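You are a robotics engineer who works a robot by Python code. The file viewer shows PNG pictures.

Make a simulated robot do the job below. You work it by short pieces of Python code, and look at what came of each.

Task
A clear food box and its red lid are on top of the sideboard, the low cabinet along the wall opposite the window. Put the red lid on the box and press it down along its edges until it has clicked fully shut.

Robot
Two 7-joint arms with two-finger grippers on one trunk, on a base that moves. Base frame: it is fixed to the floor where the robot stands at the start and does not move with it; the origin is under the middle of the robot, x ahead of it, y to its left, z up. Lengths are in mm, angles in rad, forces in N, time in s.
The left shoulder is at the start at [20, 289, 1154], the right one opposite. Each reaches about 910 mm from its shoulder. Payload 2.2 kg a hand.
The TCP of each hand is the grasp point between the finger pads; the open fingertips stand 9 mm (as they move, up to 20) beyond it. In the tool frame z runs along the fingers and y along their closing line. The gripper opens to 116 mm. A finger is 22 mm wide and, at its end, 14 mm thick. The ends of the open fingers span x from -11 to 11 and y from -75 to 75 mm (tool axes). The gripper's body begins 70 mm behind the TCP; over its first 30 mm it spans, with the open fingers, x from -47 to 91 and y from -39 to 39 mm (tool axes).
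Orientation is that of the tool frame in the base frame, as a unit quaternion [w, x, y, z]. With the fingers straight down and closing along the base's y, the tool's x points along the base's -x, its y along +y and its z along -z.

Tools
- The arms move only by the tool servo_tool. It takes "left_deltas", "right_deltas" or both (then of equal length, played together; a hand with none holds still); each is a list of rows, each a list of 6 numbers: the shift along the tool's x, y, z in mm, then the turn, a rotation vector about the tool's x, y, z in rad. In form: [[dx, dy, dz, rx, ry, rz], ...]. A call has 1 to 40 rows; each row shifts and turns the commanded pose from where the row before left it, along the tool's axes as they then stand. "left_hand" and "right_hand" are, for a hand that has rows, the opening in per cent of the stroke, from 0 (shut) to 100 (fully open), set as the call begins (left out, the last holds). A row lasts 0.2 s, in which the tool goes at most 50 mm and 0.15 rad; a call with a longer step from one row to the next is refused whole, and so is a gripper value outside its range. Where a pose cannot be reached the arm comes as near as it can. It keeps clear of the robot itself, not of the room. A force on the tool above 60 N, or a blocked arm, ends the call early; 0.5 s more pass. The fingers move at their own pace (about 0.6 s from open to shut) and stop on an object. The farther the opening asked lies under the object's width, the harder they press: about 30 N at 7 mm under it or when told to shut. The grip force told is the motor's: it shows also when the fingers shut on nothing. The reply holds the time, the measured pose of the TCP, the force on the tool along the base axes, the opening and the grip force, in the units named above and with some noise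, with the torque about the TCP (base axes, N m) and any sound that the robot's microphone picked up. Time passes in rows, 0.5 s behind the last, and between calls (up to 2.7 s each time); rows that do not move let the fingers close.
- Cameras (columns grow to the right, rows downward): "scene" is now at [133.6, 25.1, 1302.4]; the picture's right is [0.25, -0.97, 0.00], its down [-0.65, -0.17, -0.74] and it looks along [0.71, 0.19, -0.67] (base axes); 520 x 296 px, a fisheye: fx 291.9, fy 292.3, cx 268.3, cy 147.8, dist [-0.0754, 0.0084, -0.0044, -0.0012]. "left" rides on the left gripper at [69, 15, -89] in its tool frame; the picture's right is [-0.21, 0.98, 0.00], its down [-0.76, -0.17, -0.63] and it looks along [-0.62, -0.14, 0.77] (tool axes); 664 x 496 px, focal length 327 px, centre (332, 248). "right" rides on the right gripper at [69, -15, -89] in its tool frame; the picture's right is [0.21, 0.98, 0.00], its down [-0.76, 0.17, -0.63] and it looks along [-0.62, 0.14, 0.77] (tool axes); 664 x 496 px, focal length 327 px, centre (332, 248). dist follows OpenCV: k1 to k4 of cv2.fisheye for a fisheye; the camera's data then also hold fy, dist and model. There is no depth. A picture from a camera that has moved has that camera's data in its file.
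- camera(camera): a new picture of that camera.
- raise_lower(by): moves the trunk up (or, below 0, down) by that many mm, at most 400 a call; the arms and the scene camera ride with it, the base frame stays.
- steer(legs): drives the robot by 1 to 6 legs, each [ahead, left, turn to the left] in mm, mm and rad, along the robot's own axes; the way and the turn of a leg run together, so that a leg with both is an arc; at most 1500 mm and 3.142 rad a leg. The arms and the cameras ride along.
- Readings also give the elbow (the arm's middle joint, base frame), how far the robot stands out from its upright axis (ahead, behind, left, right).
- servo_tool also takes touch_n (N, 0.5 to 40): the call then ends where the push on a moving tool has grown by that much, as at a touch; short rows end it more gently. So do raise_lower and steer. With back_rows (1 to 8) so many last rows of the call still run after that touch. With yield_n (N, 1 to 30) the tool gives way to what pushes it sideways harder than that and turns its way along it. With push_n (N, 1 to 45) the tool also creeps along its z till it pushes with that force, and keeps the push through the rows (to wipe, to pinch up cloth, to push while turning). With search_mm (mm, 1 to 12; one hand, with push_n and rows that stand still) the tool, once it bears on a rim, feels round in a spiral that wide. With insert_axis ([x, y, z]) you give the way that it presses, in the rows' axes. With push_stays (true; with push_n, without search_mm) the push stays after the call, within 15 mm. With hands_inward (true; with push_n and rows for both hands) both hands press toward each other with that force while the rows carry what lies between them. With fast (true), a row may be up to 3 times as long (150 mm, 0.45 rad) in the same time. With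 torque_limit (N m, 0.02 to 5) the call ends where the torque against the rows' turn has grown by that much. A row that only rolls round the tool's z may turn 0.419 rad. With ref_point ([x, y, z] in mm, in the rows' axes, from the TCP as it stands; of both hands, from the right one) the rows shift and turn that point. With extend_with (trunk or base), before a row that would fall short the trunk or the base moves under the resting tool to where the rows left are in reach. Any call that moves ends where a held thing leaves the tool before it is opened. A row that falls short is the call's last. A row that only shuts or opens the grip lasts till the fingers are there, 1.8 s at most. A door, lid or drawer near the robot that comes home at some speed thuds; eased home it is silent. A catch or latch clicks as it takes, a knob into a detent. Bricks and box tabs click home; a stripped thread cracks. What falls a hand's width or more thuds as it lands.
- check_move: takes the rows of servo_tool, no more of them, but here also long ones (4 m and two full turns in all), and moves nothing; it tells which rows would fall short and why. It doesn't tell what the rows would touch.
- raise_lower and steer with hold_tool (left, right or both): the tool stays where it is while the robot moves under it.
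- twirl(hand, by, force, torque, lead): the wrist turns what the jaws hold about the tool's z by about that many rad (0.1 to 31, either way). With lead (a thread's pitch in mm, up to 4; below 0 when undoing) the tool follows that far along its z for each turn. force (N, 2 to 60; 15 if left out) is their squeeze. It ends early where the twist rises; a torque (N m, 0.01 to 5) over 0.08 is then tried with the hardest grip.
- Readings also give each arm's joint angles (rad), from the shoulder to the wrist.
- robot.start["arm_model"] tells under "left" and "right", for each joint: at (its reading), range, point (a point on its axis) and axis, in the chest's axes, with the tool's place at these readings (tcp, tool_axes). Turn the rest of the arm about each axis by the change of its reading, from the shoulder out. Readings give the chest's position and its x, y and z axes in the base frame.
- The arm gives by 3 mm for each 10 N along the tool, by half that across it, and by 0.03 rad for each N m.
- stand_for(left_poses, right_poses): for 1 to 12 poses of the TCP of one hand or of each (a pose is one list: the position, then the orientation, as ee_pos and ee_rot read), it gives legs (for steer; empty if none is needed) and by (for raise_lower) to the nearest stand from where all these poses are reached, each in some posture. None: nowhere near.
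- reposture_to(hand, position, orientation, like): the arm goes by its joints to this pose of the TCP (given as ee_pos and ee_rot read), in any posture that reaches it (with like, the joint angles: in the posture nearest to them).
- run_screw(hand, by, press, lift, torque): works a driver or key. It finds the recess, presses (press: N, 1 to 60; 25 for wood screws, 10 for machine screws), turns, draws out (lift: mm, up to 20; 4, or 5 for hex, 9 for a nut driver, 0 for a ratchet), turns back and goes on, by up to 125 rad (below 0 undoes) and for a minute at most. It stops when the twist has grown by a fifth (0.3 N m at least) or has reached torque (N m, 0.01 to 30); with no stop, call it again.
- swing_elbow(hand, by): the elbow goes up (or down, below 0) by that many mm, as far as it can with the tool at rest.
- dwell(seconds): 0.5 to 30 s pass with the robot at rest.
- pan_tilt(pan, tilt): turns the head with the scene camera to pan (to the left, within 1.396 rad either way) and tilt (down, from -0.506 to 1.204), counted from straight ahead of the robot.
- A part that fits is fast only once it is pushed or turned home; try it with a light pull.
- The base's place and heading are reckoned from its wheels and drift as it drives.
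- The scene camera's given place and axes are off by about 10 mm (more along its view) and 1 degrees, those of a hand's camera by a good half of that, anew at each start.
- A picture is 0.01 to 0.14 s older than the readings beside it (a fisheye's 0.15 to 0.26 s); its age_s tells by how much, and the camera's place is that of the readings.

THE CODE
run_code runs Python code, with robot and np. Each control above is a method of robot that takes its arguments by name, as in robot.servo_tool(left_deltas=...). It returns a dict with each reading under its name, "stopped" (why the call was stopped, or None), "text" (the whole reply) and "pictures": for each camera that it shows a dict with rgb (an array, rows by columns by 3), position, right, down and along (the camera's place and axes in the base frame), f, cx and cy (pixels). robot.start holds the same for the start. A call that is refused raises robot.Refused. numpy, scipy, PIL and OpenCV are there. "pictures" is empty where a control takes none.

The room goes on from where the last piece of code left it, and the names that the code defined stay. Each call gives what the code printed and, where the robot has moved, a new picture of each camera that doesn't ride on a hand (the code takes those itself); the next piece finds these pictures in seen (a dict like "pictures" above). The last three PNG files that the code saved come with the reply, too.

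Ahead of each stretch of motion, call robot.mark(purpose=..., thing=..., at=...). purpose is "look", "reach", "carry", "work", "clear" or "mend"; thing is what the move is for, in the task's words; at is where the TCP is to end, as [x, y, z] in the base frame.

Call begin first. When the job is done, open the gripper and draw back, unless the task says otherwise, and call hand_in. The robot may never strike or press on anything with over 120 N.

Request:
begin()

```text
The code runs in /workdir/runs/start0.
time: 0.0
left_ee_pos: [311.6, 356.5, 1079.0]
left_ee_rot: [-0.001, 0.0, 1.0, 0.0]
left_ft_force: [0.0, -0.7, 1.0]
left_moment: [0.02, 0.0, -0.02]
left_finger_gap: 114.5
left_gripper_force: 0.0
left_joint angles: [2.967, -0.361, -0.457, 2.361, 0.543, -0.853, -0.801]
left_elbow: [108.7, 172.8, 1492.0]
right_ee_pos: [327.8, 24.5, 1145.5]
right_ee_rot: [0.0, 0.0, 1.0, 0.0]
right_ft_force: [0.4, -0.4, 0.1]
right_moment: [-0.01, 0.0, -0.01]
right_finger_gap: 114.5
right_gripper_force: 0.1
right_joint angles: [2.407, 0.122, 1.319, 1.819, 2.37, 1.311, -1.667]
right_elbow: [267.3, -304.6, 1422.2]
trunk travel left (down, up): [-298.0, 192.0]
robot x, y, heading: [2.7, 1.1, 0.005]
stands out: [375.0, 274.0, 433.0, 368.0]
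chest position: [3.2, 1.0, 1153.5]
chest axes: [[1.0, 0.0, -0.0029], [0.0, 1.0, -0.0008], [0.0029, 0.0008, 1.0]]
head pan, tilt: [0.257, 0.737]
at 0 s; pictures: scene
```

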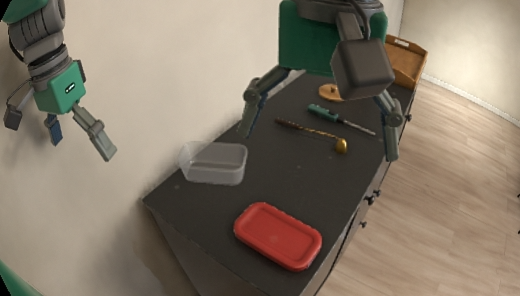

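```python
from PIL import Image
import cv2, json
print({k:(v if k not in('pictures','text','arm_model') else '...') for k,v in robot.start.items()})
print(robot.start['arm_model'])
P={}
for c in ['scene','left','right']:
    r=robot.camera(camera=c)
    p=r['pictures'][c]; P[c]=p
    print(c,{k:v for k,v in p.items() if k!='rgb'})
    im=Image.fromarray(p['rgb'])
    s=3 if c=='scene' else 2
    im.resize((im.width*s,im.height*s),Image.BICUBIC).save(f'{c}0.png')
```

```text
{'stopped': None, 'text': '...', 'time': 0.0, 'left_ee_pos': [311.6, 356.5, 1079.0], 'left_ee_rot': [-0.001, 0.0, 1.0, 0.0], 'left_ft_force': [0.0, -0.7, 1.0], 'left_moment': [0.02, 0.0, -0.02], 'left_finger_gap': 114.5, 'left_gripper_force': 0.0, 'left_joint angles': [2.967, -0.361, -0.457, 2.361, 0.543, -0.853, -0.801], 'left_elbow': [108.7, 172.8, 1492.0], 'right_ee_pos': [327.8, 24.5, 1145.5], 'right_ee_rot': [0.0, 0.0, 1.0, 0.0], 'right_ft_force': [0.4, -0.4, 0.1], 'right_moment': [-0.01, 0.0, -0.01], 'right_finger_gap': 114.5, 'right_gripper_force': 0.1, 'right_joint angles': [2.407, 0.122, 1.319, 1.819, 2.37, 1.311, -1.667], 'right_elbow': [267.3, -304.6, 1422.2], 'trunk travel left (down, up)': [-298.0, 192.0], 'robot x, y, heading': [2.7, 1.1, 0.005], 'stands out': [375.0, 274.0, 433.0, 368.0], 'chest position': [3.2, 1.0, 1153.5], 'chest axes': [[1.0, 0.0, -0.0029], [0.0, 1.0, -0.0008], [0.0029, 0.0008, 1.0]], 'head pan, tilt': [0.257, 0.737], 'pictures': '...', 'arm_model': '...'}
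{'left': {'at': [2.96636, -0.36059, -0.4571, 2.36073, 0.54297, -0.85294, -0.80163], 'range': [[-1.15192, 2.96706], [-0.40143, 2.56563], [-2.56563, 2.56563], [0.03491, 2.51327], [-2.86234, 2.86234], [-2.00713, 2.00713], [-3.00197, 3.00197]], 'point': [[16.7, 214.7, 1.3], [16.7, 287.7, 1.3], [34.2, 249.1, 102.0], [103.5, 171.9, 336.8], [184.0, 231.6, 286.7], [304.4, 355.4, 137.1], [304.7, 355.4, 82.1]], 'axis': [[0.0, -1.0, -0.0008], [-0.9852, -0.0001, 0.1714], [-0.1604, 0.3535, -0.9216], [-0.3806, 0.8393, 0.3882], [-0.5271, -0.5418, 0.6547], [0.7185, -0.6956, 0.0028], [-0.0049, -0.001, 1.0]], 'slides': [False, False, False, False, False, False, False], 'tcp': [305.4, 355.6, -70.5], 'tool_axes': [[-1.0, 0.0001, -0.0049], [0.0001, 1.0, 0.001], [0.0049, 0.001, -1.0]]}, 'right': {'at': [2.40681, 0.12305, 1.31912, 1.81933, 2.36998, 1.31004, -1.66644], 'range': [[-1.15192, 2.96706], [-0.40143, 2.56563], [-2.56563, 2.56563], [0.03491, 2.51327], [-2.86234, 2.86234], [-2.00713, 2.00713], [-3.00197, 3.00197]], 'point': [[16.7, -216.5, 0.9], [16.7, -289.5, 0.9], [89.1, -303.0, 81.5], [266.4, -304.3, 267.1], [298.6, -197.2, 261.3], [319.9, 22.6, 202.8], [320.2, 22.6, 147.8]], 'axis': [[0.0, -1.0, -0.0008], [0.7439, 0.0005, -0.6683], [0.6632, -0.1233, 0.7382], [-0.7, 0.2467, 0.6702], [0.0935, 0.962, -0.2564], [-0.9954, 0.0953, -0.0053], [0.0054, 0.0009, -1.0]], 'slides': [False, False, False, False, False, False, False], 'tcp': [321.0, 22.8, -4.9], 'tool_axes': [[-1.0, -0.0001, -0.0054], [-0.0001, 1.0, 0.0009], [0.0054, 0.0009, -1.0]]}}
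scene {'position': array([ 133.6,   25.1, 1302.4]), 'right': array([ 0.2542, -0.9672,  0.    ]), 'down': array([-0.6518, -0.1713, -0.7388]), 'along': array([ 0.7145,  0.1878, -0.674 ]), 'f': 291.9, 'cx': 268.3, 'cy': 147.8, 'fy': 292.3, 'dist': array([-0.0754,  0.0084, -0.0044, -0.0012]), 'model': 'fisheye', 'age_s': 0.216}
left {'position': array([ 242.8,  371.8, 1168.8]), 'right': array([2.146e-01, 9.767e-01, 2.000e-04]), 'down': array([ 0.7576, -0.1666,  0.6311]), 'along': array([ 0.6165, -0.1353, -0.7756]), 'f': 326.8, 'cx': 332.0, 'cy': 248.0, 'age_s': 0.024}
right {'position': array([ 258.1,    8.6, 1234.2]), 'right': array([-2.146e-01,  9.767e-01, -1.000e-04]), 'down': array([0.7569, 0.1663, 0.6319]), 'along': array([ 0.6173,  0.1355, -0.775 ]), 'f': 326.8, 'cx': 332.0, 'cy': 248.0, 'age_s': 0.046}
at 0 s; pictures: scene0.png, left0.png, right0.png
```

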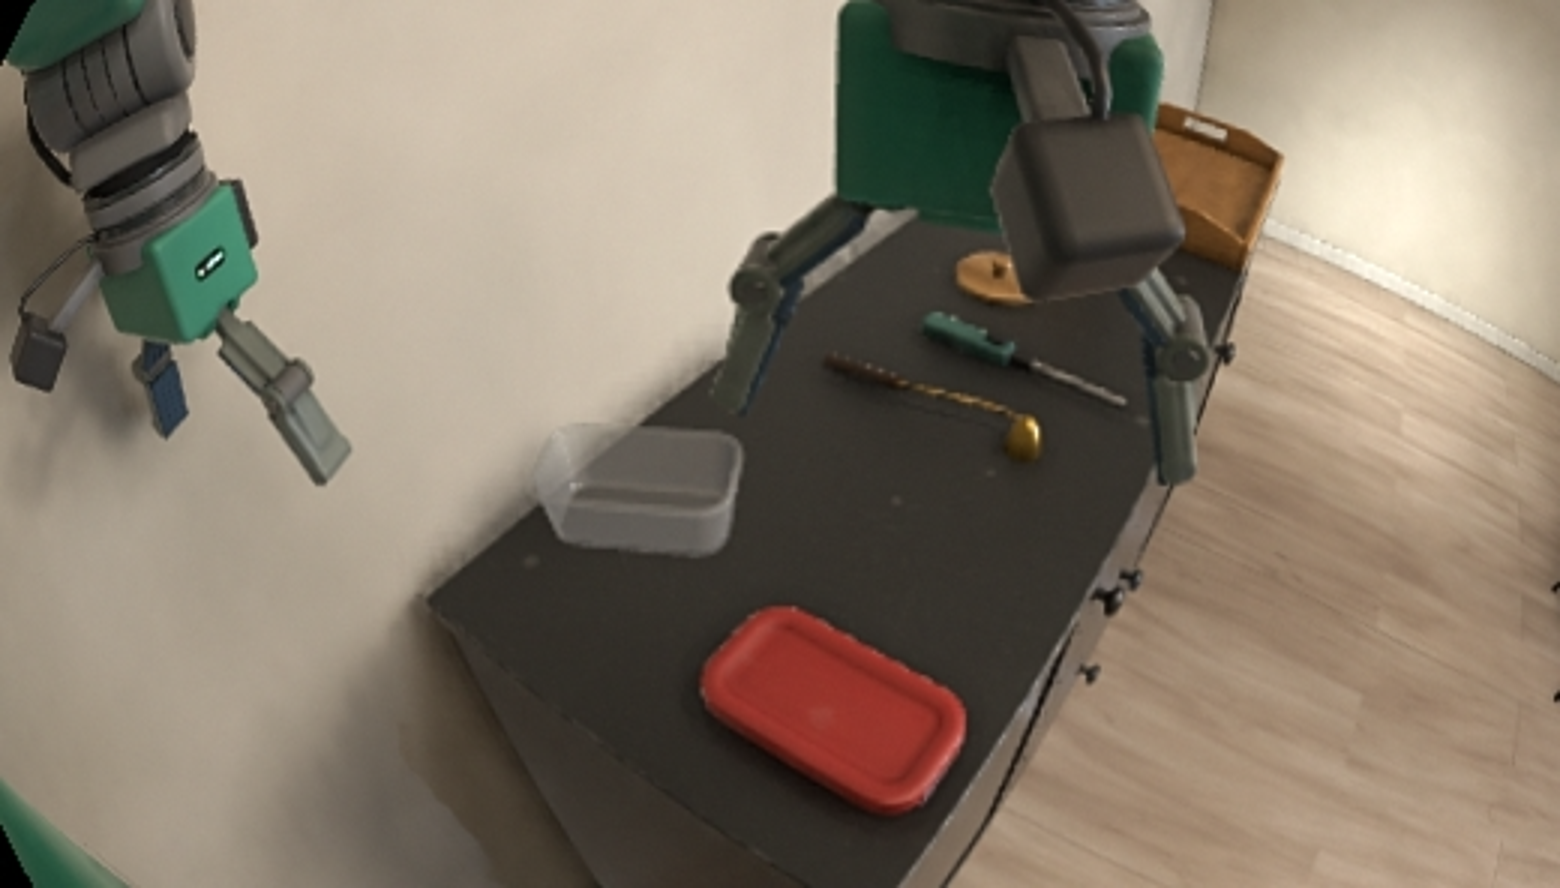

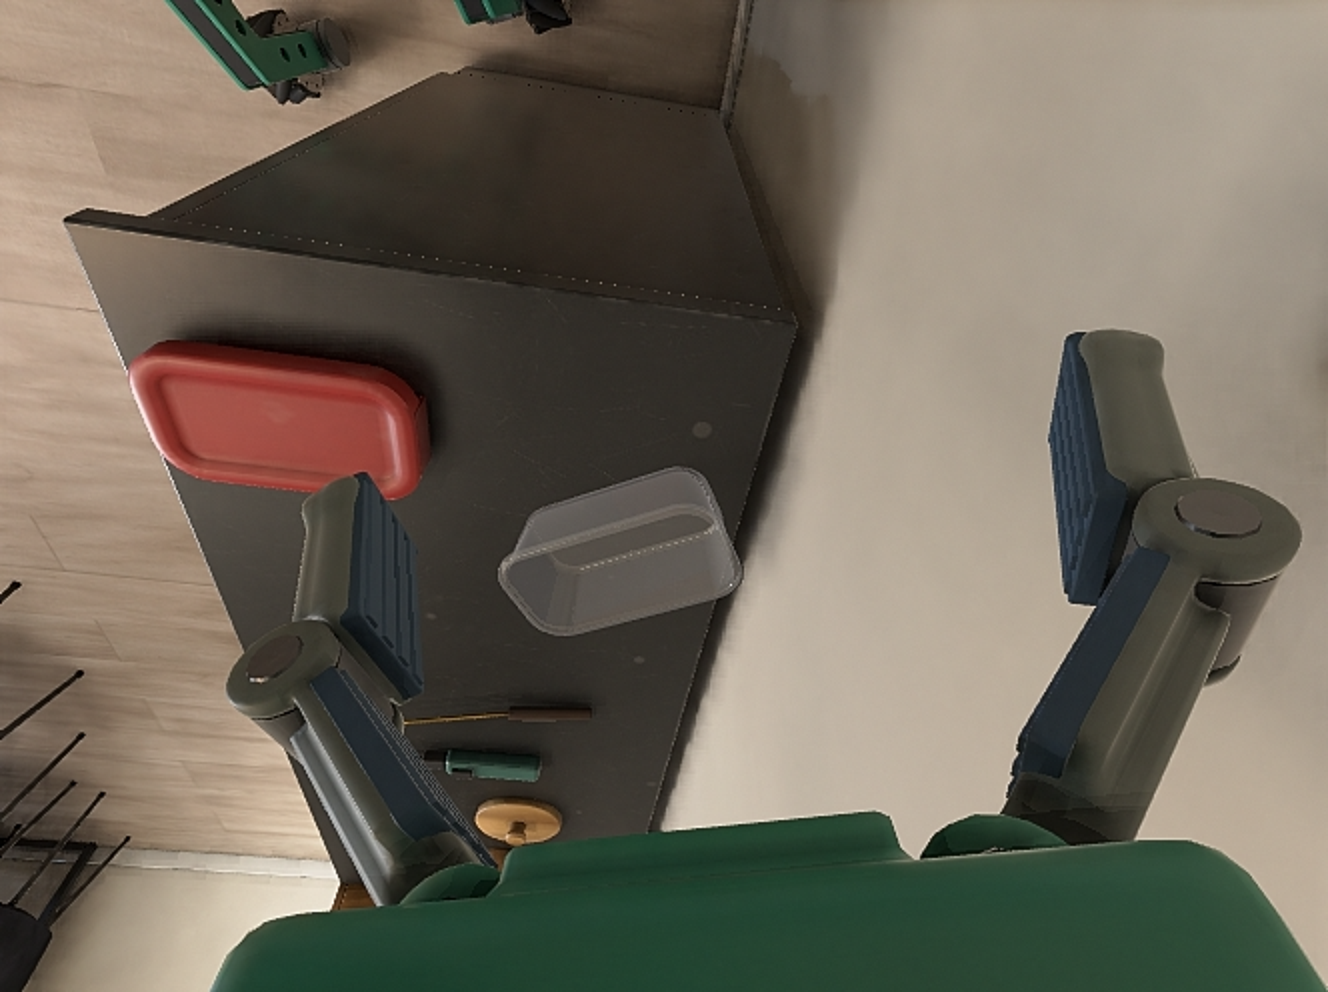

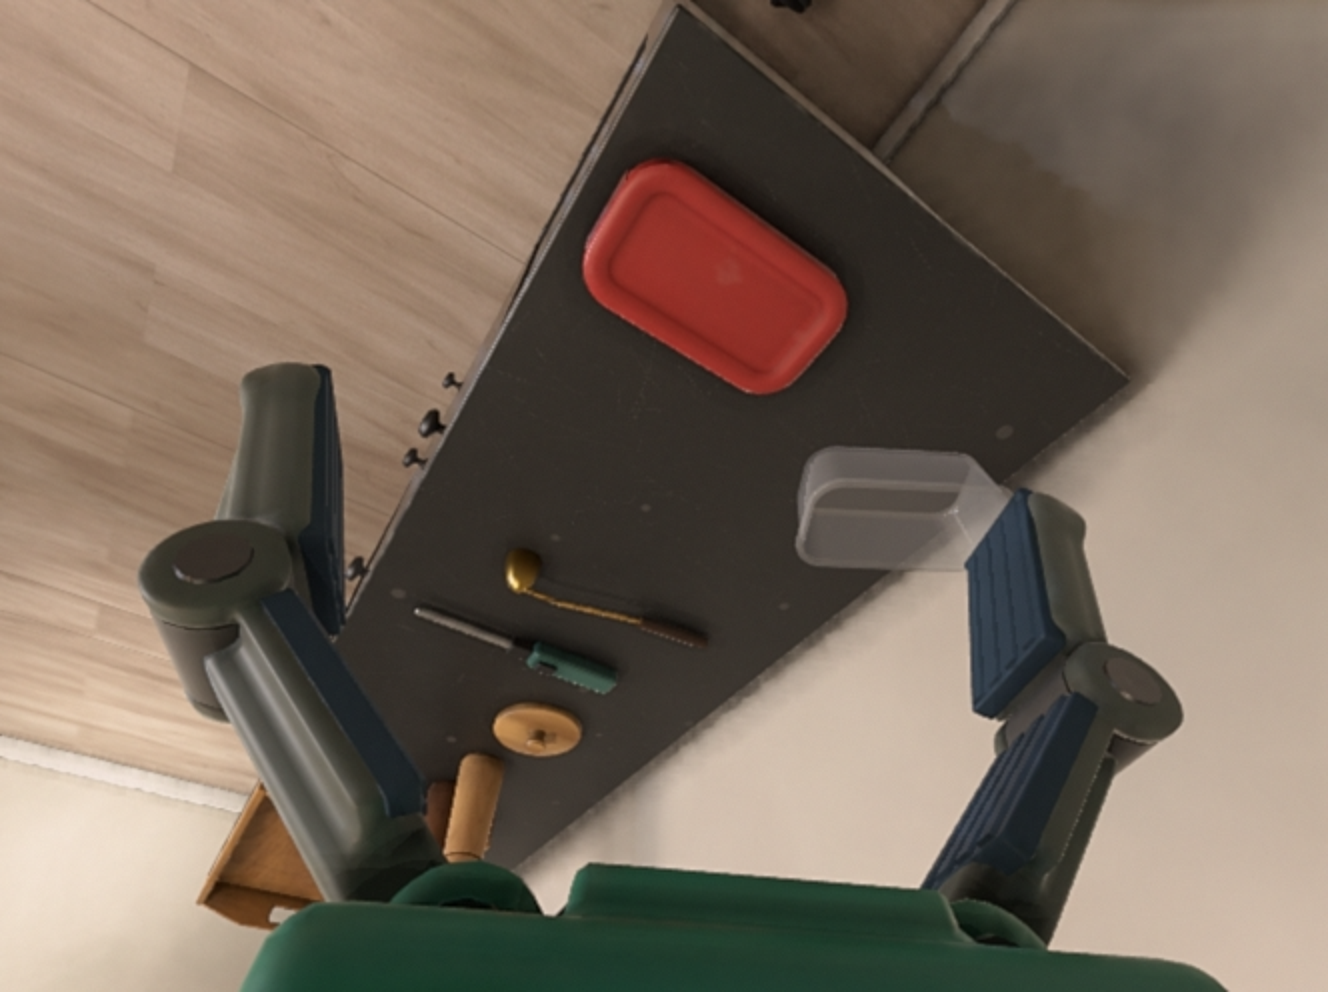

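```python
from scipy.spatial.transform import Rotation as Rot
from scipy.optimize import least_squares
def proj(p,X):
    X=np.atleast_2d(np.array(X,float))-np.array(p['position'])
    x=X@np.array(p['right']);y=X@np.array(p['down']);z=X@np.array(p['along'])
    if p.get('model')=='fisheye':
        r=np.hypot(x,y);th=np.arctan2(r,z);k=p['dist']
        td=th*(1+k[0]*th**2+k[1]*th**4+k[2]*th**6+k[3]*th**8)
        s=td/np.maximum(r,1e-9)
        return np.c_[p['cx']+p['f']*x*s,p['cy']+p['fy']*y*s]
    return np.c_[p['cx']+p['f']*x/z,p['cy']+p['f']*y/z]
def ray(p,u,v):
    if p.get('model')=='fisheye':
        a=(u-p['cx'])/p['f'];b=(v-p['cy'])/p['fy'];td=np.hypot(a,b);k=p['dist'];th=td
        for i in range(20): th=td/(1+k[0]*th**2+k[1]*th**4+k[2]*th**6+k[3]*th**8)
        d=np.array([a/td*np.sin(th),b/td*np.sin(th),np.cos(th)])
    else: d=np.array([(u-p['cx'])/p['f'],(v-p['cy'])/p['f'],1])
    d=d[0]*np.array(p['right'])+d[1]*np.array(p['down'])+d[2]*np.array(p['along'])
    return np.array(p['position'],float),d/np.linalg.norm(d)
def onz(p,u,v,z):
    o,d=ray(p,u,v);return o+d*(z-o[2])/d[2]
def tri(obs):
    A=np.zeros((3,3));b=np.zeros(3)
    for p,u,v in obs:
        o,d=ray(p,u,v);M=np.eye(3)-np.outer(d,d);A+=M;b+=M@o
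    X=np.linalg.solve(A,b)
    return X,[np.round(proj(p,X)[0]-[u,v],1) for p,u,v in obs]
def crop(p,box,s,name,gain=1):
    im=Image.fromarray(np.clip(p['rgb']*float(gain),0,255).astype(np.uint8)).crop(box)
    im=im.resize((im.width*s,im.height*s),Image.BICUBIC); 
    if name: im.save(name)
    return im
S,L,R=P['scene'],P['left'],P['right']
print('corner wall',tri([(S,428/3,600/3),(L,797/2,322/2),(R,1130/2,378/2)]))
print('corner front',tri([(L,65/2,220/2),(R,679/2,5/2)]))
print('spot',tri([(S,531/3,562/3),(L,702/2,430/2),(R,1005/2,432/2)]))
print('lid spot',tri([(S,822/3,714/3),(L,277/2,411/2),(R,728/2,271/2)]))
print('knob',tri([(S,999/3,266/3),(L,516/2,837/2),(R,538/2,742/2)]))
print('spot2',tri([(S,896/3,500/3),(L,431/2,616/2),(R,646/2,508/2)]))
crop(L,(50,150,230,270),7,'a.png',1.3);crop(L,(235,220,385,330),8,'b.png',1.5);crop(R,(280,65,520,300),5,'c.png',1.3)
```

```text
corner wall (array([427.57320886, 414.73826037, 783.66187961]), [array([-0.8,  0.2]), array([-1. , -1.5]), array([-1.6,  1.9])])
corner front (array([276.54005234,  20.57073025, 787.58175055]), [array([-2.1, -2.5]), array([-0.4,  3.2])])
spot (array([489.73152234, 343.59334406, 788.69400154]), [array([-0.2, -0.4]), array([-0.6, -1.9]), array([-0.5,  1.1])])
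lid spot (array([404.11371987,  84.37892261, 813.33270035]), [array([0.3, 1.6]), array([-0.8, -0.3]), array([0.7, 3.1])])
knob (array([999.46480149,  21.64073552, 813.10030754]), [array([ 1.5, -0.8]), array([-0.4, -2. ]), array([2.1, 0.6])])
spot2 (array([631.63539245,  76.41303631, 788.55436881]), [array([ 1., -0.]), array([-0.2, -1. ]), array([1.2, 0.9])])
at 0 s; pictures: a.png, b.png, c.png
```

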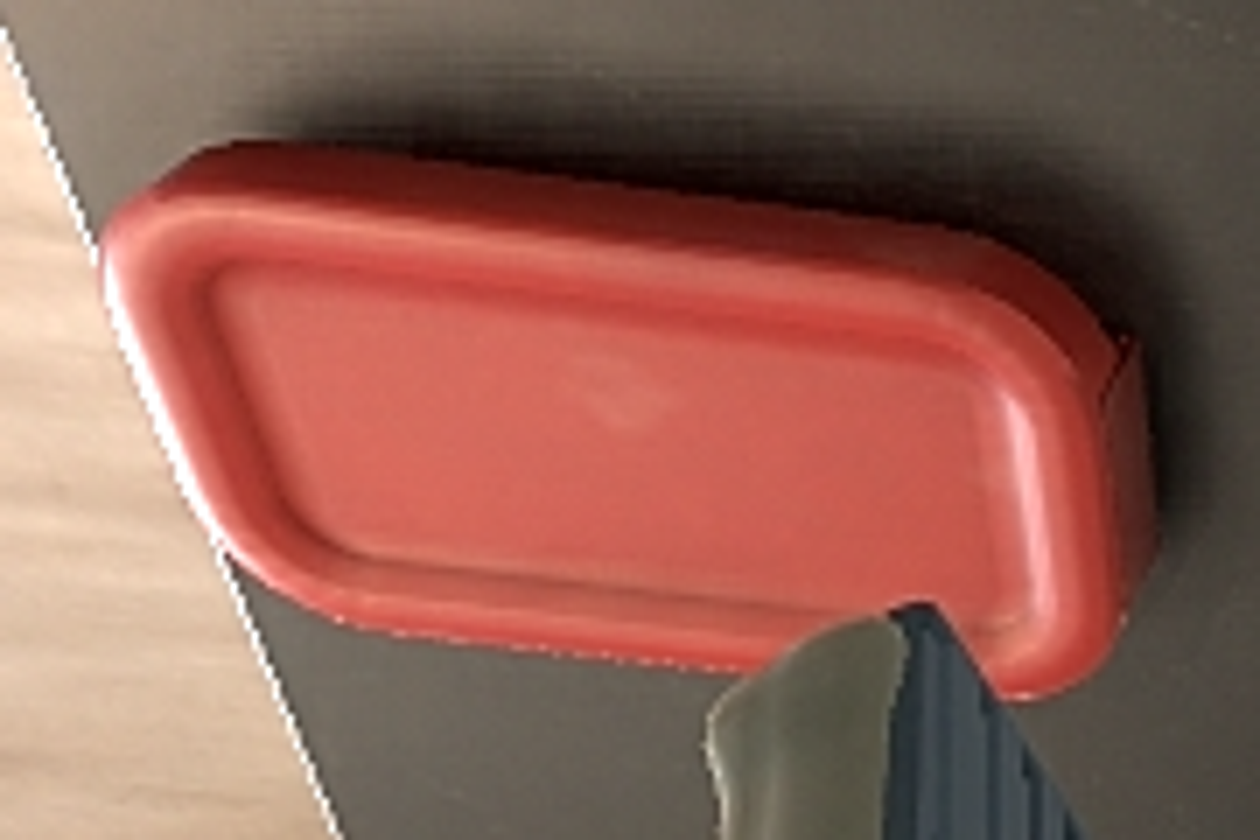

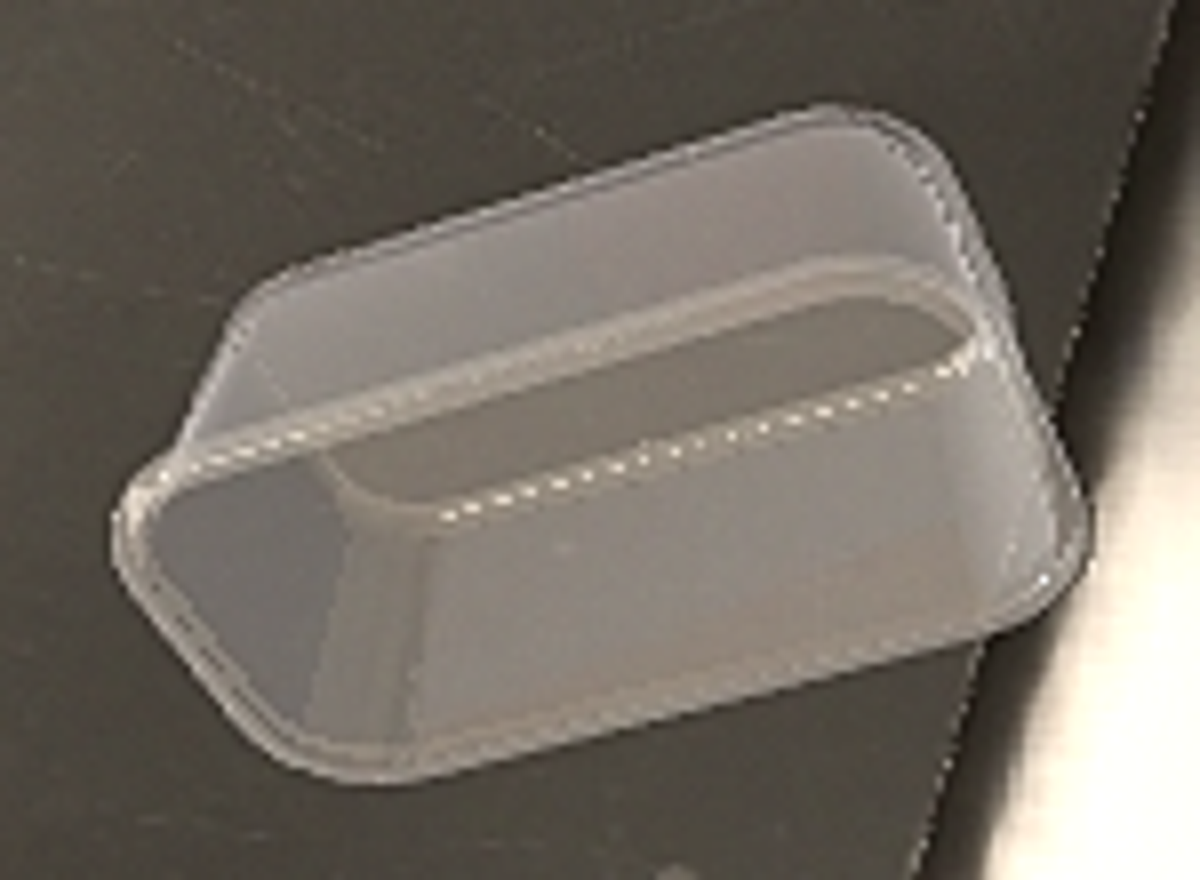

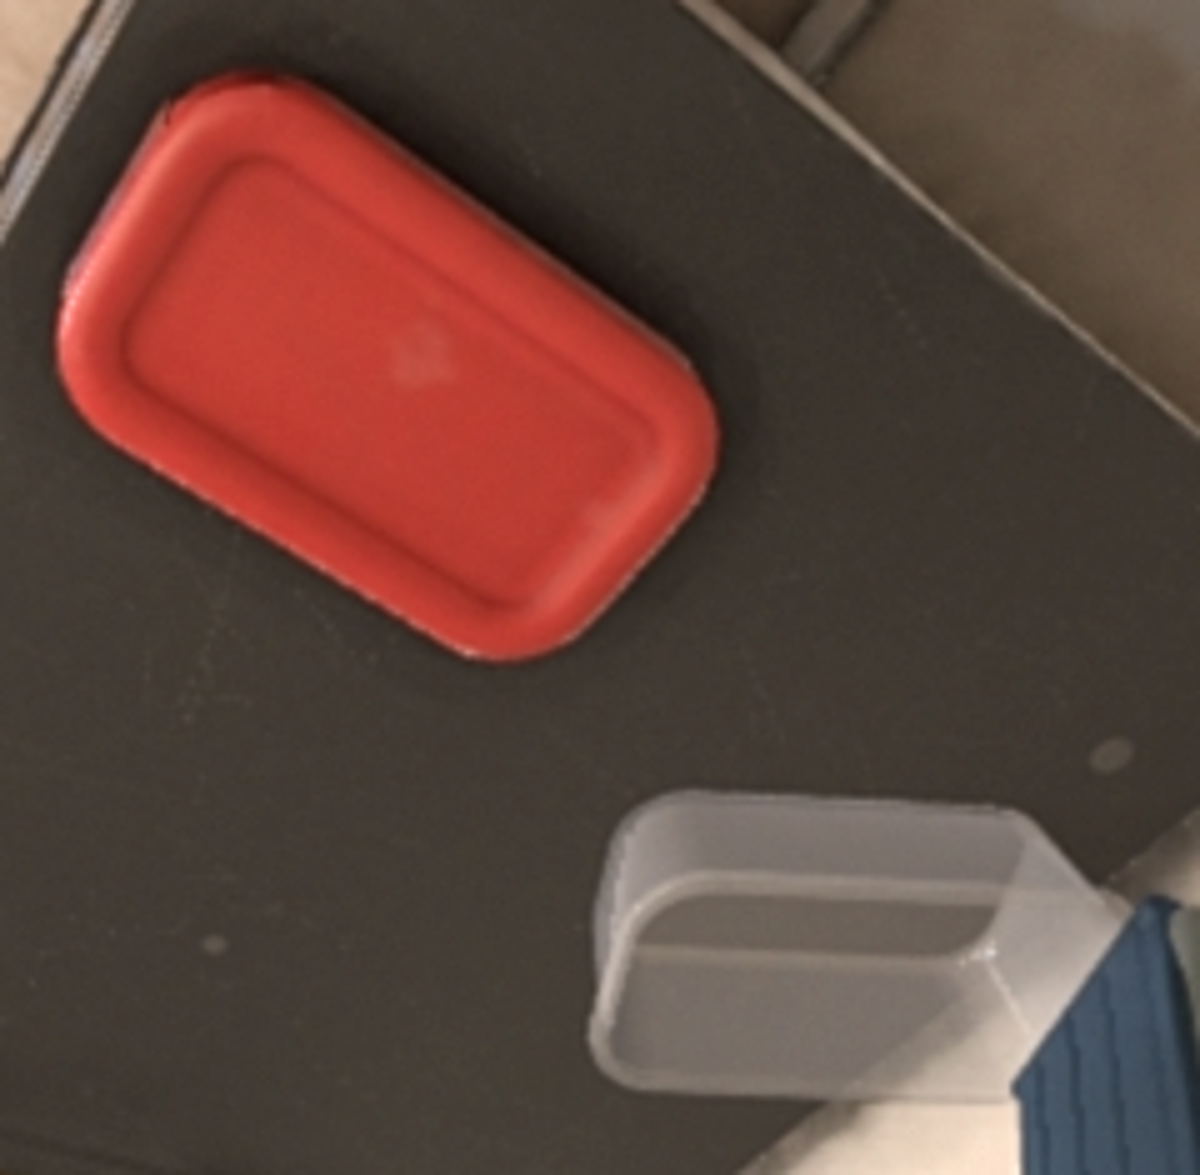

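```python
def redmask(p):
    a=p['rgb'].astype(float);return (a[...,0]>1.55*a[...,1])&(a[...,0]>1.55*a[...,2])&(a[...,0]>60)
def rr(cx,cy,yaw,a,b,r,z,n=12):
    # half length a (along yaw), half width b
    pts=[]
    for i,(sx,sy) in enumerate([(1,1),(-1,1),(-1,-1),(1,-1)]):
        t=np.linspace(0,np.pi/2,n)+i*np.pi/2
        pts.append(np.c_[sx*(a-r)+r*np.cos(t),sy*(b-r)+r*np.sin(t)])
    q=np.vstack(pts);c,s=np.cos(yaw),np.sin(yaw)
    return np.c_[cx+c*q[:,0]-s*q[:,1],cy+s*q[:,0]+c*q[:,1],np.full(len(q),z)]
def topview(p,z,x0,x1,y0,y1,s=3,gain=1.4):
    xs=np.arange(x1,x0,-1/s);ys=np.arange(y1,y0,-1/s)
    X,Y=np.meshgrid(xs,ys,indexing='ij')
    uv=proj(p,np.c_[X.ravel(),Y.ravel(),np.full(X.size,z)]).astype(np.float32).reshape(X.shape+(2,))
    im=cv2.remap(p['rgb'],uv[...,0],uv[...,1],cv2.INTER_CUBIC)
    im=np.clip(im*gain,0,255).astype(np.uint8)
    for x in range(int(np.ceil(x0/50)*50),int(x1),50):
        cv2.line(im,(0,int((x1-x)*s)),(15,int((x1-x)*s)),(255,255,0),1);cv2.putText(im,str(x),(16,int((x1-x)*s)+4),0,0.45,(255,255,0))
    for y in range(int(np.ceil(y0/50)*50),int(y1),50):
        cv2.line(im,(int((y1-y)*s),0),(int((y1-y)*s),15),(255,255,0),1);cv2.putText(im,str(y),(int((y1-y)*s)-12,28),0,0.45,(255,255,0))
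    return im
Image.fromarray(np.hstack([topview(p,812,300,520,-30,210,2) for p in (S,L,R)])).save('a.png')
Image.fromarray(np.hstack([topview(p,850,470,700,170,400,2) for p in (S,L,R)])).save('b.png')
Image.fromarray(np.hstack([topview(p,788,470,700,170,400,2) for p in (S,L,R)])).save('c.png')
```

```text
at 0 s; pictures: a.png, b.png, c.png
```

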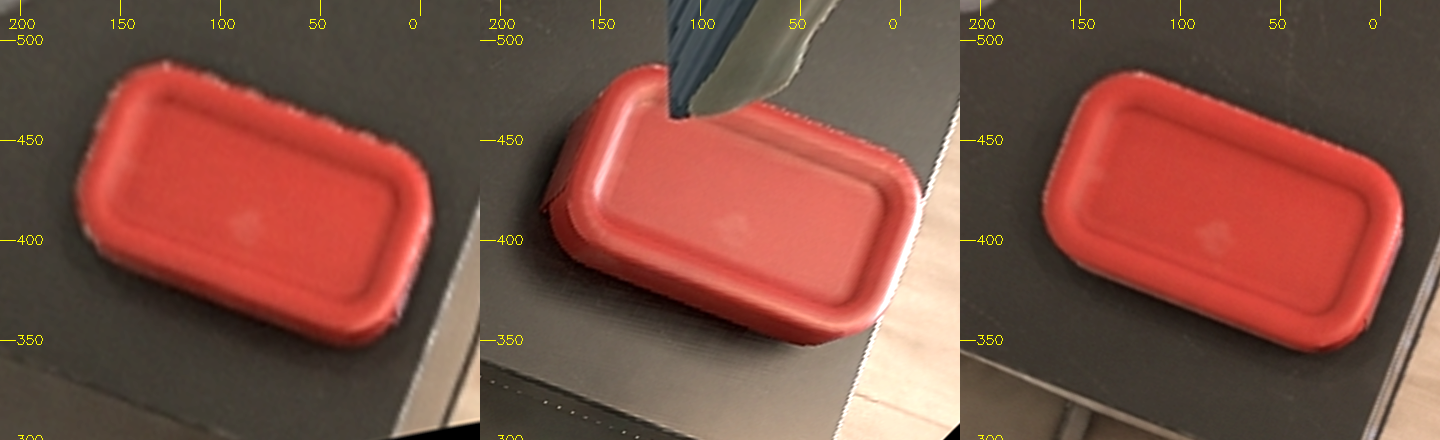

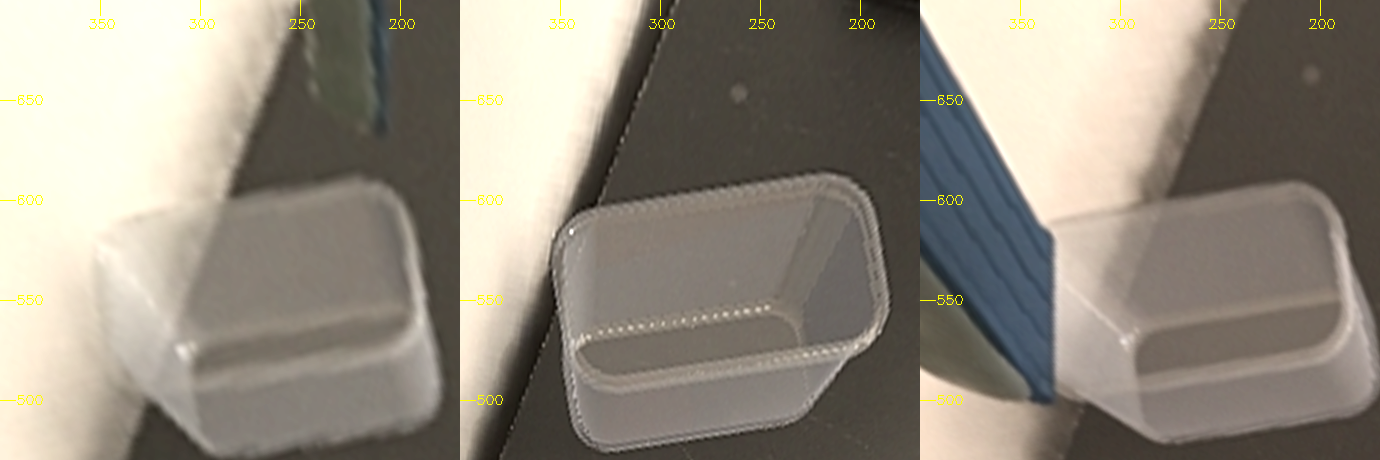

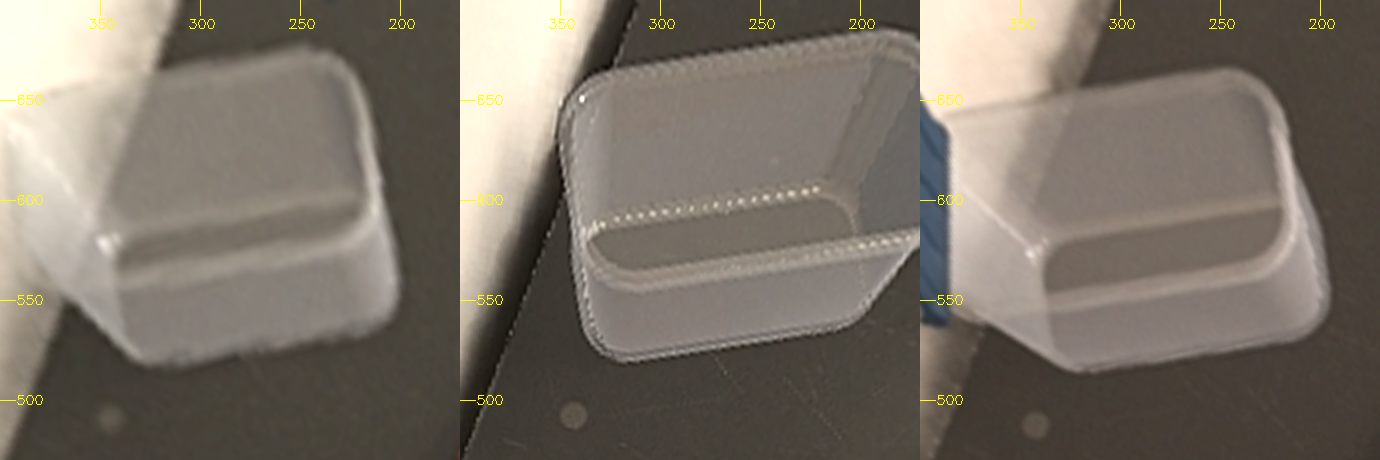

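```python
from scipy.spatial.transform import Slerp
from scipy.interpolate import CubicSpline
def q2R(q): return Rot.from_quat([q[1],q[2],q[3],q[0]])
def R2q(R): x,y,z,w=R.as_quat(); return [w,x,y,z]
R0=q2R([0,0,1,0])
def down(deg): return Rot.from_euler('z',deg,degrees=True)*R0
def rows_from(poses):
    out=[]
    for (p0,r0),(p1,r1) in zip(poses[:-1],poses[1:]):
        out.append([float(v) for v in np.r_[r0.inv().apply(np.array(p1,float)-np.array(p0,float)),(r0.inv()*r1).as_rotvec()]])
    return out
def path(way,step=35,ang=0.12,n=None,smooth=True):
    ps=np.array([w[0] for w in way],float);rs=Rot.concatenate([w[1] for w in way])
    d=[max(np.linalg.norm(ps[i+1]-ps[i])/step,(rs[i].inv()*rs[i+1]).magnitude()/ang,1e-3) for i in range(len(way)-1)]
    t=np.r_[0,np.cumsum(d)]
    if n is None: n=int(np.ceil(t[-1]*(1.15 if smooth else 1)))
    u=np.linspace(0,1,n+1)
    if smooth: u=0.7*u+0.3*(3*u**2-2*u**3)
    tt=np.clip(u*t[-1],0,t[-1])
    pp=CubicSpline(t,ps,bc_type='natural')(tt) if len(way)>2 else np.array([np.interp(tt,t,ps[:,k]) for k in range(3)]).T
    r=Slerp(t,rs)(tt)
    return rows_from([(pp[i],r[i]) for i in range(n+1)])
def pose(r,h='left'): return (np.array(r[h+'_ee_pos'],float),q2R(r[h+'_ee_rot']))
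last=robot.camera(camera='scene')
print(last['text'])
st=robot.start
way=[pose(st),((417,78,960),down(68)),((417,78,800),down(68)),((417,78,900),down(68)),((560,270,900),down(99)),((560,270,850),down(99))]
print(robot.check_move(left_deltas=rows_from(way))['text'])
```

```text
taken
left hand would fall short: row 1 (row 1: the arm would meet the robot's body; short by 180.0 mm and 0.663 rad; another posture of the arm reaches the last pose; with extend_with the robot looks for a place from which the rows are in reach)
at 0 s; pictures: scene
```

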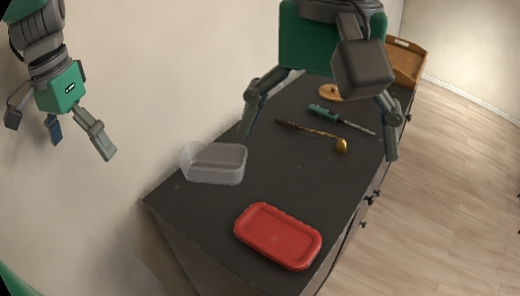

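```python
wl=[pose(st),((405,235,985),down(33)),((417,78,930),down(68)),((417,78,800),down(68)),((417,78,900),down(68)),((560,270,900),down(99)),((560,270,850),down(99))]
pr=((470,-200,1030),down(58))
wr=[pose(st,'right')]+[pr]*6
r=robot.check_move(left_deltas=rows_from(wl),right_deltas=rows_from(wr));print(r['text']);print([k for k in r])
a=path(wl[:2],n=10);b=path(wr[:2],n=10)
print(np.round(a,2),np.round(b,2))
print(robot.check_move(left_deltas=a,right_deltas=b)['text'])
```

```text
left hand would fall short: row 2 (row 2: the arm would meet the robot's body; short by 86.0 mm and 0.314 rad; another posture of the arm reaches the last pose; with extend_with the robot looks for a place from which the rows are in reach)
['stopped', 'text', 'left hand would fall short', 'pictures']
[[ -7.34  -9.53   7.35   0.    -0.    -0.05]
 [ -8.17 -11.66   8.71   0.    -0.    -0.05]
 [ -8.41 -13.48   9.72   0.    -0.    -0.06]
 [ -8.11 -14.93  10.4    0.    -0.    -0.06]
 [ -7.37 -15.91  10.74   0.    -0.    -0.07]
 [ -6.31 -16.36  10.74   0.    -0.    -0.07]
 [ -5.05 -16.22  10.41   0.    -0.    -0.06]
 [ -3.74 -15.43   9.73   0.    -0.    -0.06]
 [ -2.52 -14.     8.72   0.    -0.    -0.05]
 [ -1.49 -11.92   7.37   0.    -0.    -0.05]] [[-11.15 -17.6    9.06   0.     0.    -0.08]
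 [-11.5  -21.81  10.72   0.     0.    -0.09]
 [-10.5  -25.45  11.97   0.     0.    -0.1 ]
 [ -8.32 -28.24  12.8    0.     0.    -0.11]
 [ -5.27 -29.94  13.21   0.     0.    -0.12]
 [ -1.78 -30.35  13.21   0.     0.    -0.12]
 [  1.69 -29.4   12.8    0.     0.    -0.11]
 [  4.64 -27.14  11.97   0.     0.    -0.1 ]
 [  6.68 -23.74  10.72   0.     0.    -0.09]
 [  7.5  -19.44   9.06   0.     0.    -0.08]]
every row is in reach
at 0 s; pictures: scene
```

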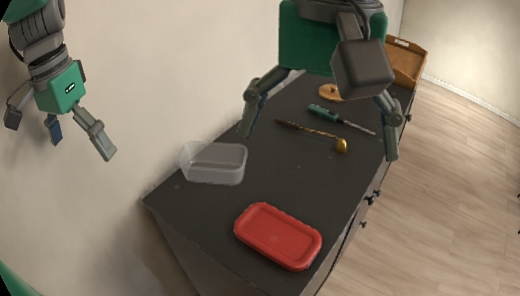

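```python
for prr in [((330,-330,1100),down(45)),((470,-300,1030),down(58)),((330,-250,1145),down(0))]:
    wr=[pose(st,'right')]+[prr]*6
    print(prr[0],robot.check_move(left_deltas=rows_from(wl),right_deltas=rows_from(wr))['text'])
print('left only',robot.check_move(left_deltas=rows_from(wl))['text'])
for yaw in (0,68,-112):
  wl2=[pose(st),((405,235,900),down(yaw/2)),((417,78,830),down(yaw)),((417,78,800),down(yaw))]
  print(yaw,robot.check_move(left_deltas=rows_from(wl2),right_deltas=rows_from(wr[:4]))['text'])
def P7(p,r): return [float(v) for v in list(p)+R2q(r)]
print(robot.stand_for(left_poses=[P7(*w) for w in wl[1:]])['text'])
print(robot.stand_for(right_poses=[P7(*w) for w in wl[2:]])['text'])
```

```text
(330, -330, 1100) left hand would fall short: row 2 (row 2: the arm would meet the robot's body; short by 142.0 mm and 0.524 rad; another posture of the arm reaches the last pose; with extend_with the robot looks for a place from which the rows are in reach)
(470, -300, 1030) left hand would fall short: row 2 (row 2: the arm would meet the robot's body; short by 142.0 mm and 0.524 rad; another posture of the arm reaches the last pose; with extend_with the robot looks for a place from which the rows are in reach)
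right hand would fall short: row 1, 2, 3, 4, 5, 6 (row 1: joint 7 at its end (1 is at the shoulder); short by 29.0 mm and 0.087 rad; another posture of the arm reaches the last pose; with extend_with the robot looks for a place from which the rows are in reach)
(330, -250, 1145) left hand would fall short: row 2 (row 2: the arm would meet the robot's body; short by 108.0 mm and 0.401 rad; another posture of the arm reaches the last pose; with extend_with the robot looks for a place from which the rows are in reach)
left only left hand would fall short: row 2 (row 2: the arm would meet the robot's body; short by 133.0 mm and 0.489 rad; another posture of the arm reaches the last pose; with extend_with the robot looks for a place from which the rows are in reach)
0 left hand would fall short: row 2 (row 2: the arm would meet the robot's body; short by 136.0 mm and 0.0 rad; another posture of the arm reaches the last pose; with extend_with the robot looks for a place from which the rows are in reach)
68 left hand would fall short: row 2 (row 2: the arm would meet the robot's body; short by 151.0 mm and 0.524 rad; another posture of the arm reaches the last pose; with extend_with the robot looks for a place from which the rows are in reach)
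-112 left hand would fall short: row 2 (row 2: the arm would meet the robot's body; short by 74.0 mm and 0.419 rad; another posture of the arm reaches the last pose; with extend_with the robot looks for a place from which the rows are in reach)
legs: []
by: 0.0
legs: [[-75.0, 225.0, 0.0], [0.0, 0.0, 0.524]]
by: 0.0
at 0 s; pictures: scene
```

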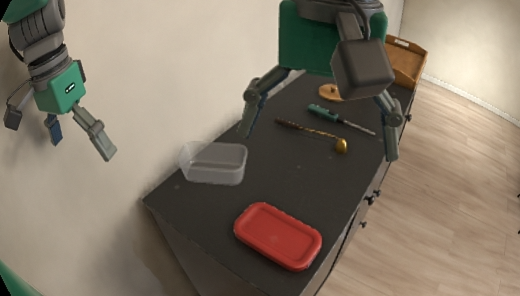

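```python
AM=st['arm_model']
def fk(q,h='left',rd=None):
    rd=rd or st
    m=AM[h];C=np.array(rd['chest axes']).T;c0=np.array(rd['chest position'])
    Rm=np.eye(3);t=np.zeros(3);pts=[]
    for i in range(7):
        p=np.array(m['point'][i]);pts.append(Rm@p+t)
        ax=np.array(m['axis'][i]);Ri=Rot.from_rotvec(ax/np.linalg.norm(ax)*(q[i]-m['at'][i])).as_matrix()
        t=Rm@(p-Ri@p)+t;Rm=Rm@Ri
    tcp=Rm@np.array(m['tcp'])+t;Rt=Rm@np.array(m['tool_axes']).T
    return C@tcp+c0,Rot.from_matrix(C@Rt),np.array(pts)@C.T+c0
print(fk(st['left_joint angles'])[0],fk(st['left_joint angles'])[2][3])
def ik(p,r,q0,elbow=None,h='left',rd=None,w=0.02):
    rg=np.array(AM[h]['range'])
    def f(q):
        a,b,pts=fk(q,h,rd)
        e=[a-np.array(p),(b*r.inv()).as_rotvec()*300]
        e.append((pts[3]-np.array(elbow))*w if elbow is not None else (q-q0)*1.0)
        return np.concatenate(e)
    s=least_squares(f,np.clip(q0,rg[:,0]+1e-3,rg[:,1]-1e-3),bounds=(rg[:,0],rg[:,1]))
    return s.x,np.linalg.norm(s.fun[:6]),fk(s.x,h,rd)[2][3]
# wall: foot of the skirting and table's back edge
for uv in [(724/2,108/2),(742/2,5/2)]: print('floor/wall L',onz(L,*uv,0))
for uv in [(875/2,150/2),(985/2,5/2)]: print('floor/wall R',onz(R,*uv,0))
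e1=onz(L,797/2,322/2,788);e2=onz(L,650/2,828/2,788);d=(e2-e1)/np.linalg.norm(e2-e1);nw=np.array([-d[1],d[0],0]);print(e1,e2,nw,nw@e1)
for uv in [(724/2,108/2),(742/2,5/2)]: print(nw@onz(L,*uv,0))
for uv in [(875/2,150/2),(985/2,5/2)]: print(nw@onz(R,*uv,0))
q0=np.array(st['left_joint angles'])
for w_ in wl[1:]:
    print(w_[0])
    for el in [(250,200,1450),(280,290,1400),(300,370,1350),(300,450,1250)]:
        q,e,eb=ik(*w_,q0,el);print('   ',np.round(q,2),round(e,1),np.round(eb),round(nw@eb))
```

```text
[ 308.33353377  356.49161116 1081.96624595] [ 107.4550688   173.02517203 1489.87054704]
floor/wall L [432.27325992 425.92007883   0.        ]
floor/wall L [311.05972168 471.32580403   0.        ]
floor/wall R [421.98970934 412.12688145   0.        ]
floor/wall R [202.10825023 492.75524903   0.        ]
[427.83135545 415.30486086 788.        ] [1076.92590952  170.24500038  788.        ] [0.35320678 0.93554528 0.        ] 539.6494371118503
551.1493649470916
550.8150335991812
534.6129844723472
532.3808515665726
(405, 235, 985)
    [ 2.69 -0.23  0.02  2.14  0.38 -0.57  0.37] 0.0 [ 202.  204. 1460.] 262
    [ 2.66  0.08  0.21  2.14 -0.32 -0.56  1.01] 0.0 [ 216.  311. 1462.] 367
    [ 2.52  0.43  0.49  2.14 -0.93 -0.8   1.53] 0.0 [ 238.  428. 1413.] 484
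    [ 2.07  0.8   1.1   2.14 -1.33 -1.31  1.8 ] 0.0 [ 266.  532. 1273.] 591
(417, 78, 930)
    [ 2.48 -0.23  0.44  1.93 -0.19 -0.52  1.84] 0.0 [ 259.  191. 1413.] 270
    [ 2.33  0.01  0.64  1.93 -0.78 -0.67  2.32] 0.0 [ 301.  273. 1388.] 361
    [ 2.15  0.2   0.86  1.93 -1.12 -0.9   2.55] 0.0 [ 333.  338. 1336.] 434
    [ 1.85  0.37  1.21  1.93 -1.41 -1.25  2.67] 0.0 [ 359.  395. 1239.] 496
(417, 78, 800)
    [ 2.17 -0.35  0.32  1.85 -0.27 -0.29  1.91] 0.1 [ 317.  155. 1321.] 257
    [ 2.07 -0.14  0.49  1.85 -0.97 -0.45  2.48] 0.1 [ 347.  225. 1303.] 333
    [ 1.95  0.05  0.68  1.85 -1.31 -0.67  2.67] 0.1 [ 368.  289. 1266.] 400
    [ 1.72  0.27  0.98  1.85 -1.58 -1.    2.73] 0.1 [ 377.  359. 1190.] 469
(417, 78, 900)
    [ 2.41 -0.26  0.41  1.92 -0.21 -0.46  1.85] 0.0 [ 274.  182. 1395.] 267
    [ 2.28 -0.03  0.6   1.92 -0.82 -0.61  2.35] 0.0 [ 312.  260. 1372.] 354
    [ 2.11  0.17  0.81  1.92 -1.16 -0.84  2.57] 0.0 [ 342.  326. 1324.] 426
    [ 1.82  0.35  1.15  1.92 -1.45 -1.18  2.68] 0.0 [ 363.  388. 1231.] 491
(560, 270, 900)
    [ 2.21 -0.2  -0.17  1.56  0.39 -0.7   1.48] 0.1 [ 325.  223. 1345.] 323
    [ 2.23 -0.    0.05  1.56 -0.06 -0.67  1.81] 0.0 [ 327.  287. 1352.] 384
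    [ 2.18  0.23  0.32  1.56 -0.59 -0.75  2.18] 0.0 [ 329.  364. 1335.] 456
    [ 1.96  0.56  0.83  1.56 -1.19 -1.08  2.51] 0.0 [ 325.  461. 1256.] 547
(560, 270, 850)
    [ 2.11 -0.19 -0.16  1.53  0.41 -0.63  1.47] 0.1 [ 343.  226. 1313.] 332
    [ 2.12 -0.01  0.04  1.53 -0.06 -0.59  1.81] 0.0 [ 346.  285. 1318.] 389
    [ 2.09  0.21  0.29  1.53 -0.59 -0.67  2.18] 0.0 [ 346.  355. 1305.] 454
    [ 1.91  0.5   0.74  1.53 -1.18 -0.96  2.5 ] 0.0 [ 338.  446. 1241.] 537
at 0 s; pictures: none, as the robot has not moved
```

```python
W1=((410,230,980),down(33))
q1,e,eb=ik(*W1,q0,(225,305,1455));print(q1,e,eb)
for t in np.linspace(0,1,6):
    a,b,pts=fk(q0+(q1-q0)*t);print(np.round(a),np.round((b*R0.inv()).as_rotvec(degrees=True)),np.round(pts[3]),round(nw@pts[3]),round(nw@a))
```

```text
[ 2.63556484  0.06581209  0.22061882  2.12529953 -0.31406002 -0.5531348
  1.00876961] 0.0016602935876313867 [ 222.7699703   305.85339047 1457.9182421 ]
[ 308.  356. 1082.] [ 0. -0.  0.] [ 107.  173. 1490.] 200 442
[ 319.  346. 1055.] [3. 5. 7.] [ 133.  199. 1490.] 233 437
[ 336.  330. 1030.] [ 6.  7. 13.] [ 158.  226. 1487.] 267 427
[ 358.  305. 1007.] [ 7.  6. 19.] [ 181.  252. 1480.] 300 412
[383. 272. 990.] [ 5.  3. 25.] [ 203.  279. 1471.] 333 389
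[410. 230. 980.] [ 0.  0. 33.] [ 223.  306. 1458.] 365 360
at 0 s; pictures: none, as the robot has not moved
```

```python
robot.mark(purpose='reach',thing='red lid',at=[417,78,800])
r1=robot.reposture_to(hand='left',position=list(W1[0]),orientation=[float(v) for v in R2q(W1[1])],like=[float(v) for v in q1])
print(r1['text'])
def snap(c,n=4):
    ps=[robot.camera(camera=c)['pictures'][c] for i in range(n)]
    p=dict(ps[-1]);p['rgb']=np.clip(np.mean([x['rgb'].astype(float) for x in ps],0)+.5,0,255).astype(np.uint8)
    for k in('position','right','down','along'): p[k]=np.mean([x[k] for x in ps],0)
    p['all']=[x['position'] for x in ps]
    return p
L1=snap('left');print({k:v for k,v in L1.items() if k!='rgb'})
crop(L1,(0,0,664,496),2,'a.png',1.2)
```

```text
time: 3.4
left_ee_pos: [410.1, 230.2, 979.6]
left_ee_rot: [0.0, -0.284, 0.959, 0.0]
left_ft_force: [-0.9, -0.3, 0.2]
left_moment: [0.0, -0.04, 0.01]
left_finger_gap: 114.5
left_gripper_force: 0.1
left_joint angles: [2.646, 0.073, 0.229, 2.136, -0.332, -0.555, 1.028]
left_elbow: [222.7, 309.5, 1458.5]
right_ee_pos: [327.6, 24.7, 1145.7]
right_ee_rot: [-0.001, 0.0, 1.0, -0.001]
right_ft_force: [0.3, 0.8, 0.2]
right_moment: [-0.01, -0.01, 0.01]
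right_finger_gap: 114.5
right_gripper_force: 0.1
right_joint angles: [2.409, 0.122, 1.321, 1.82, 2.372, 1.311, -1.665]
right_elbow: [267.3, -304.6, 1422.2]
trunk travel left (down, up): [-298.0, 192.0]
robot x, y, heading: [2.7, 1.1, 0.005]
stands out: [469.0, 274.0, 369.0, 367.0]
chest position: [4.0, 0.6, 1153.3]
chest axes: [[1.0, 0.0, -0.0035], [0.0, 1.0, -0.0009], [0.0035, 0.0009, 1.0]]
head pan, tilt: [0.257, 0.737]
{'position': array([ 344. ,  206.5, 1068.3]), 'right': array([-0.3504,  0.9366,  0.0015]), 'down': array([0.7259, 0.2706, 0.6324]), 'along': array([ 0.5919,  0.2227, -0.7746]), 'f': 326.8, 'cx': 332.0, 'cy': 248.0, 'age_s': 0.019, 'all': [array([ 344. ,  206.5, 1068.3]), array([ 344. ,  206.5, 1068.3]), array([ 344. ,  206.5, 1068.3]), array([ 344. ,  206.5, 1068.3])]}
at 3 s; pictures: scene, a.png
```

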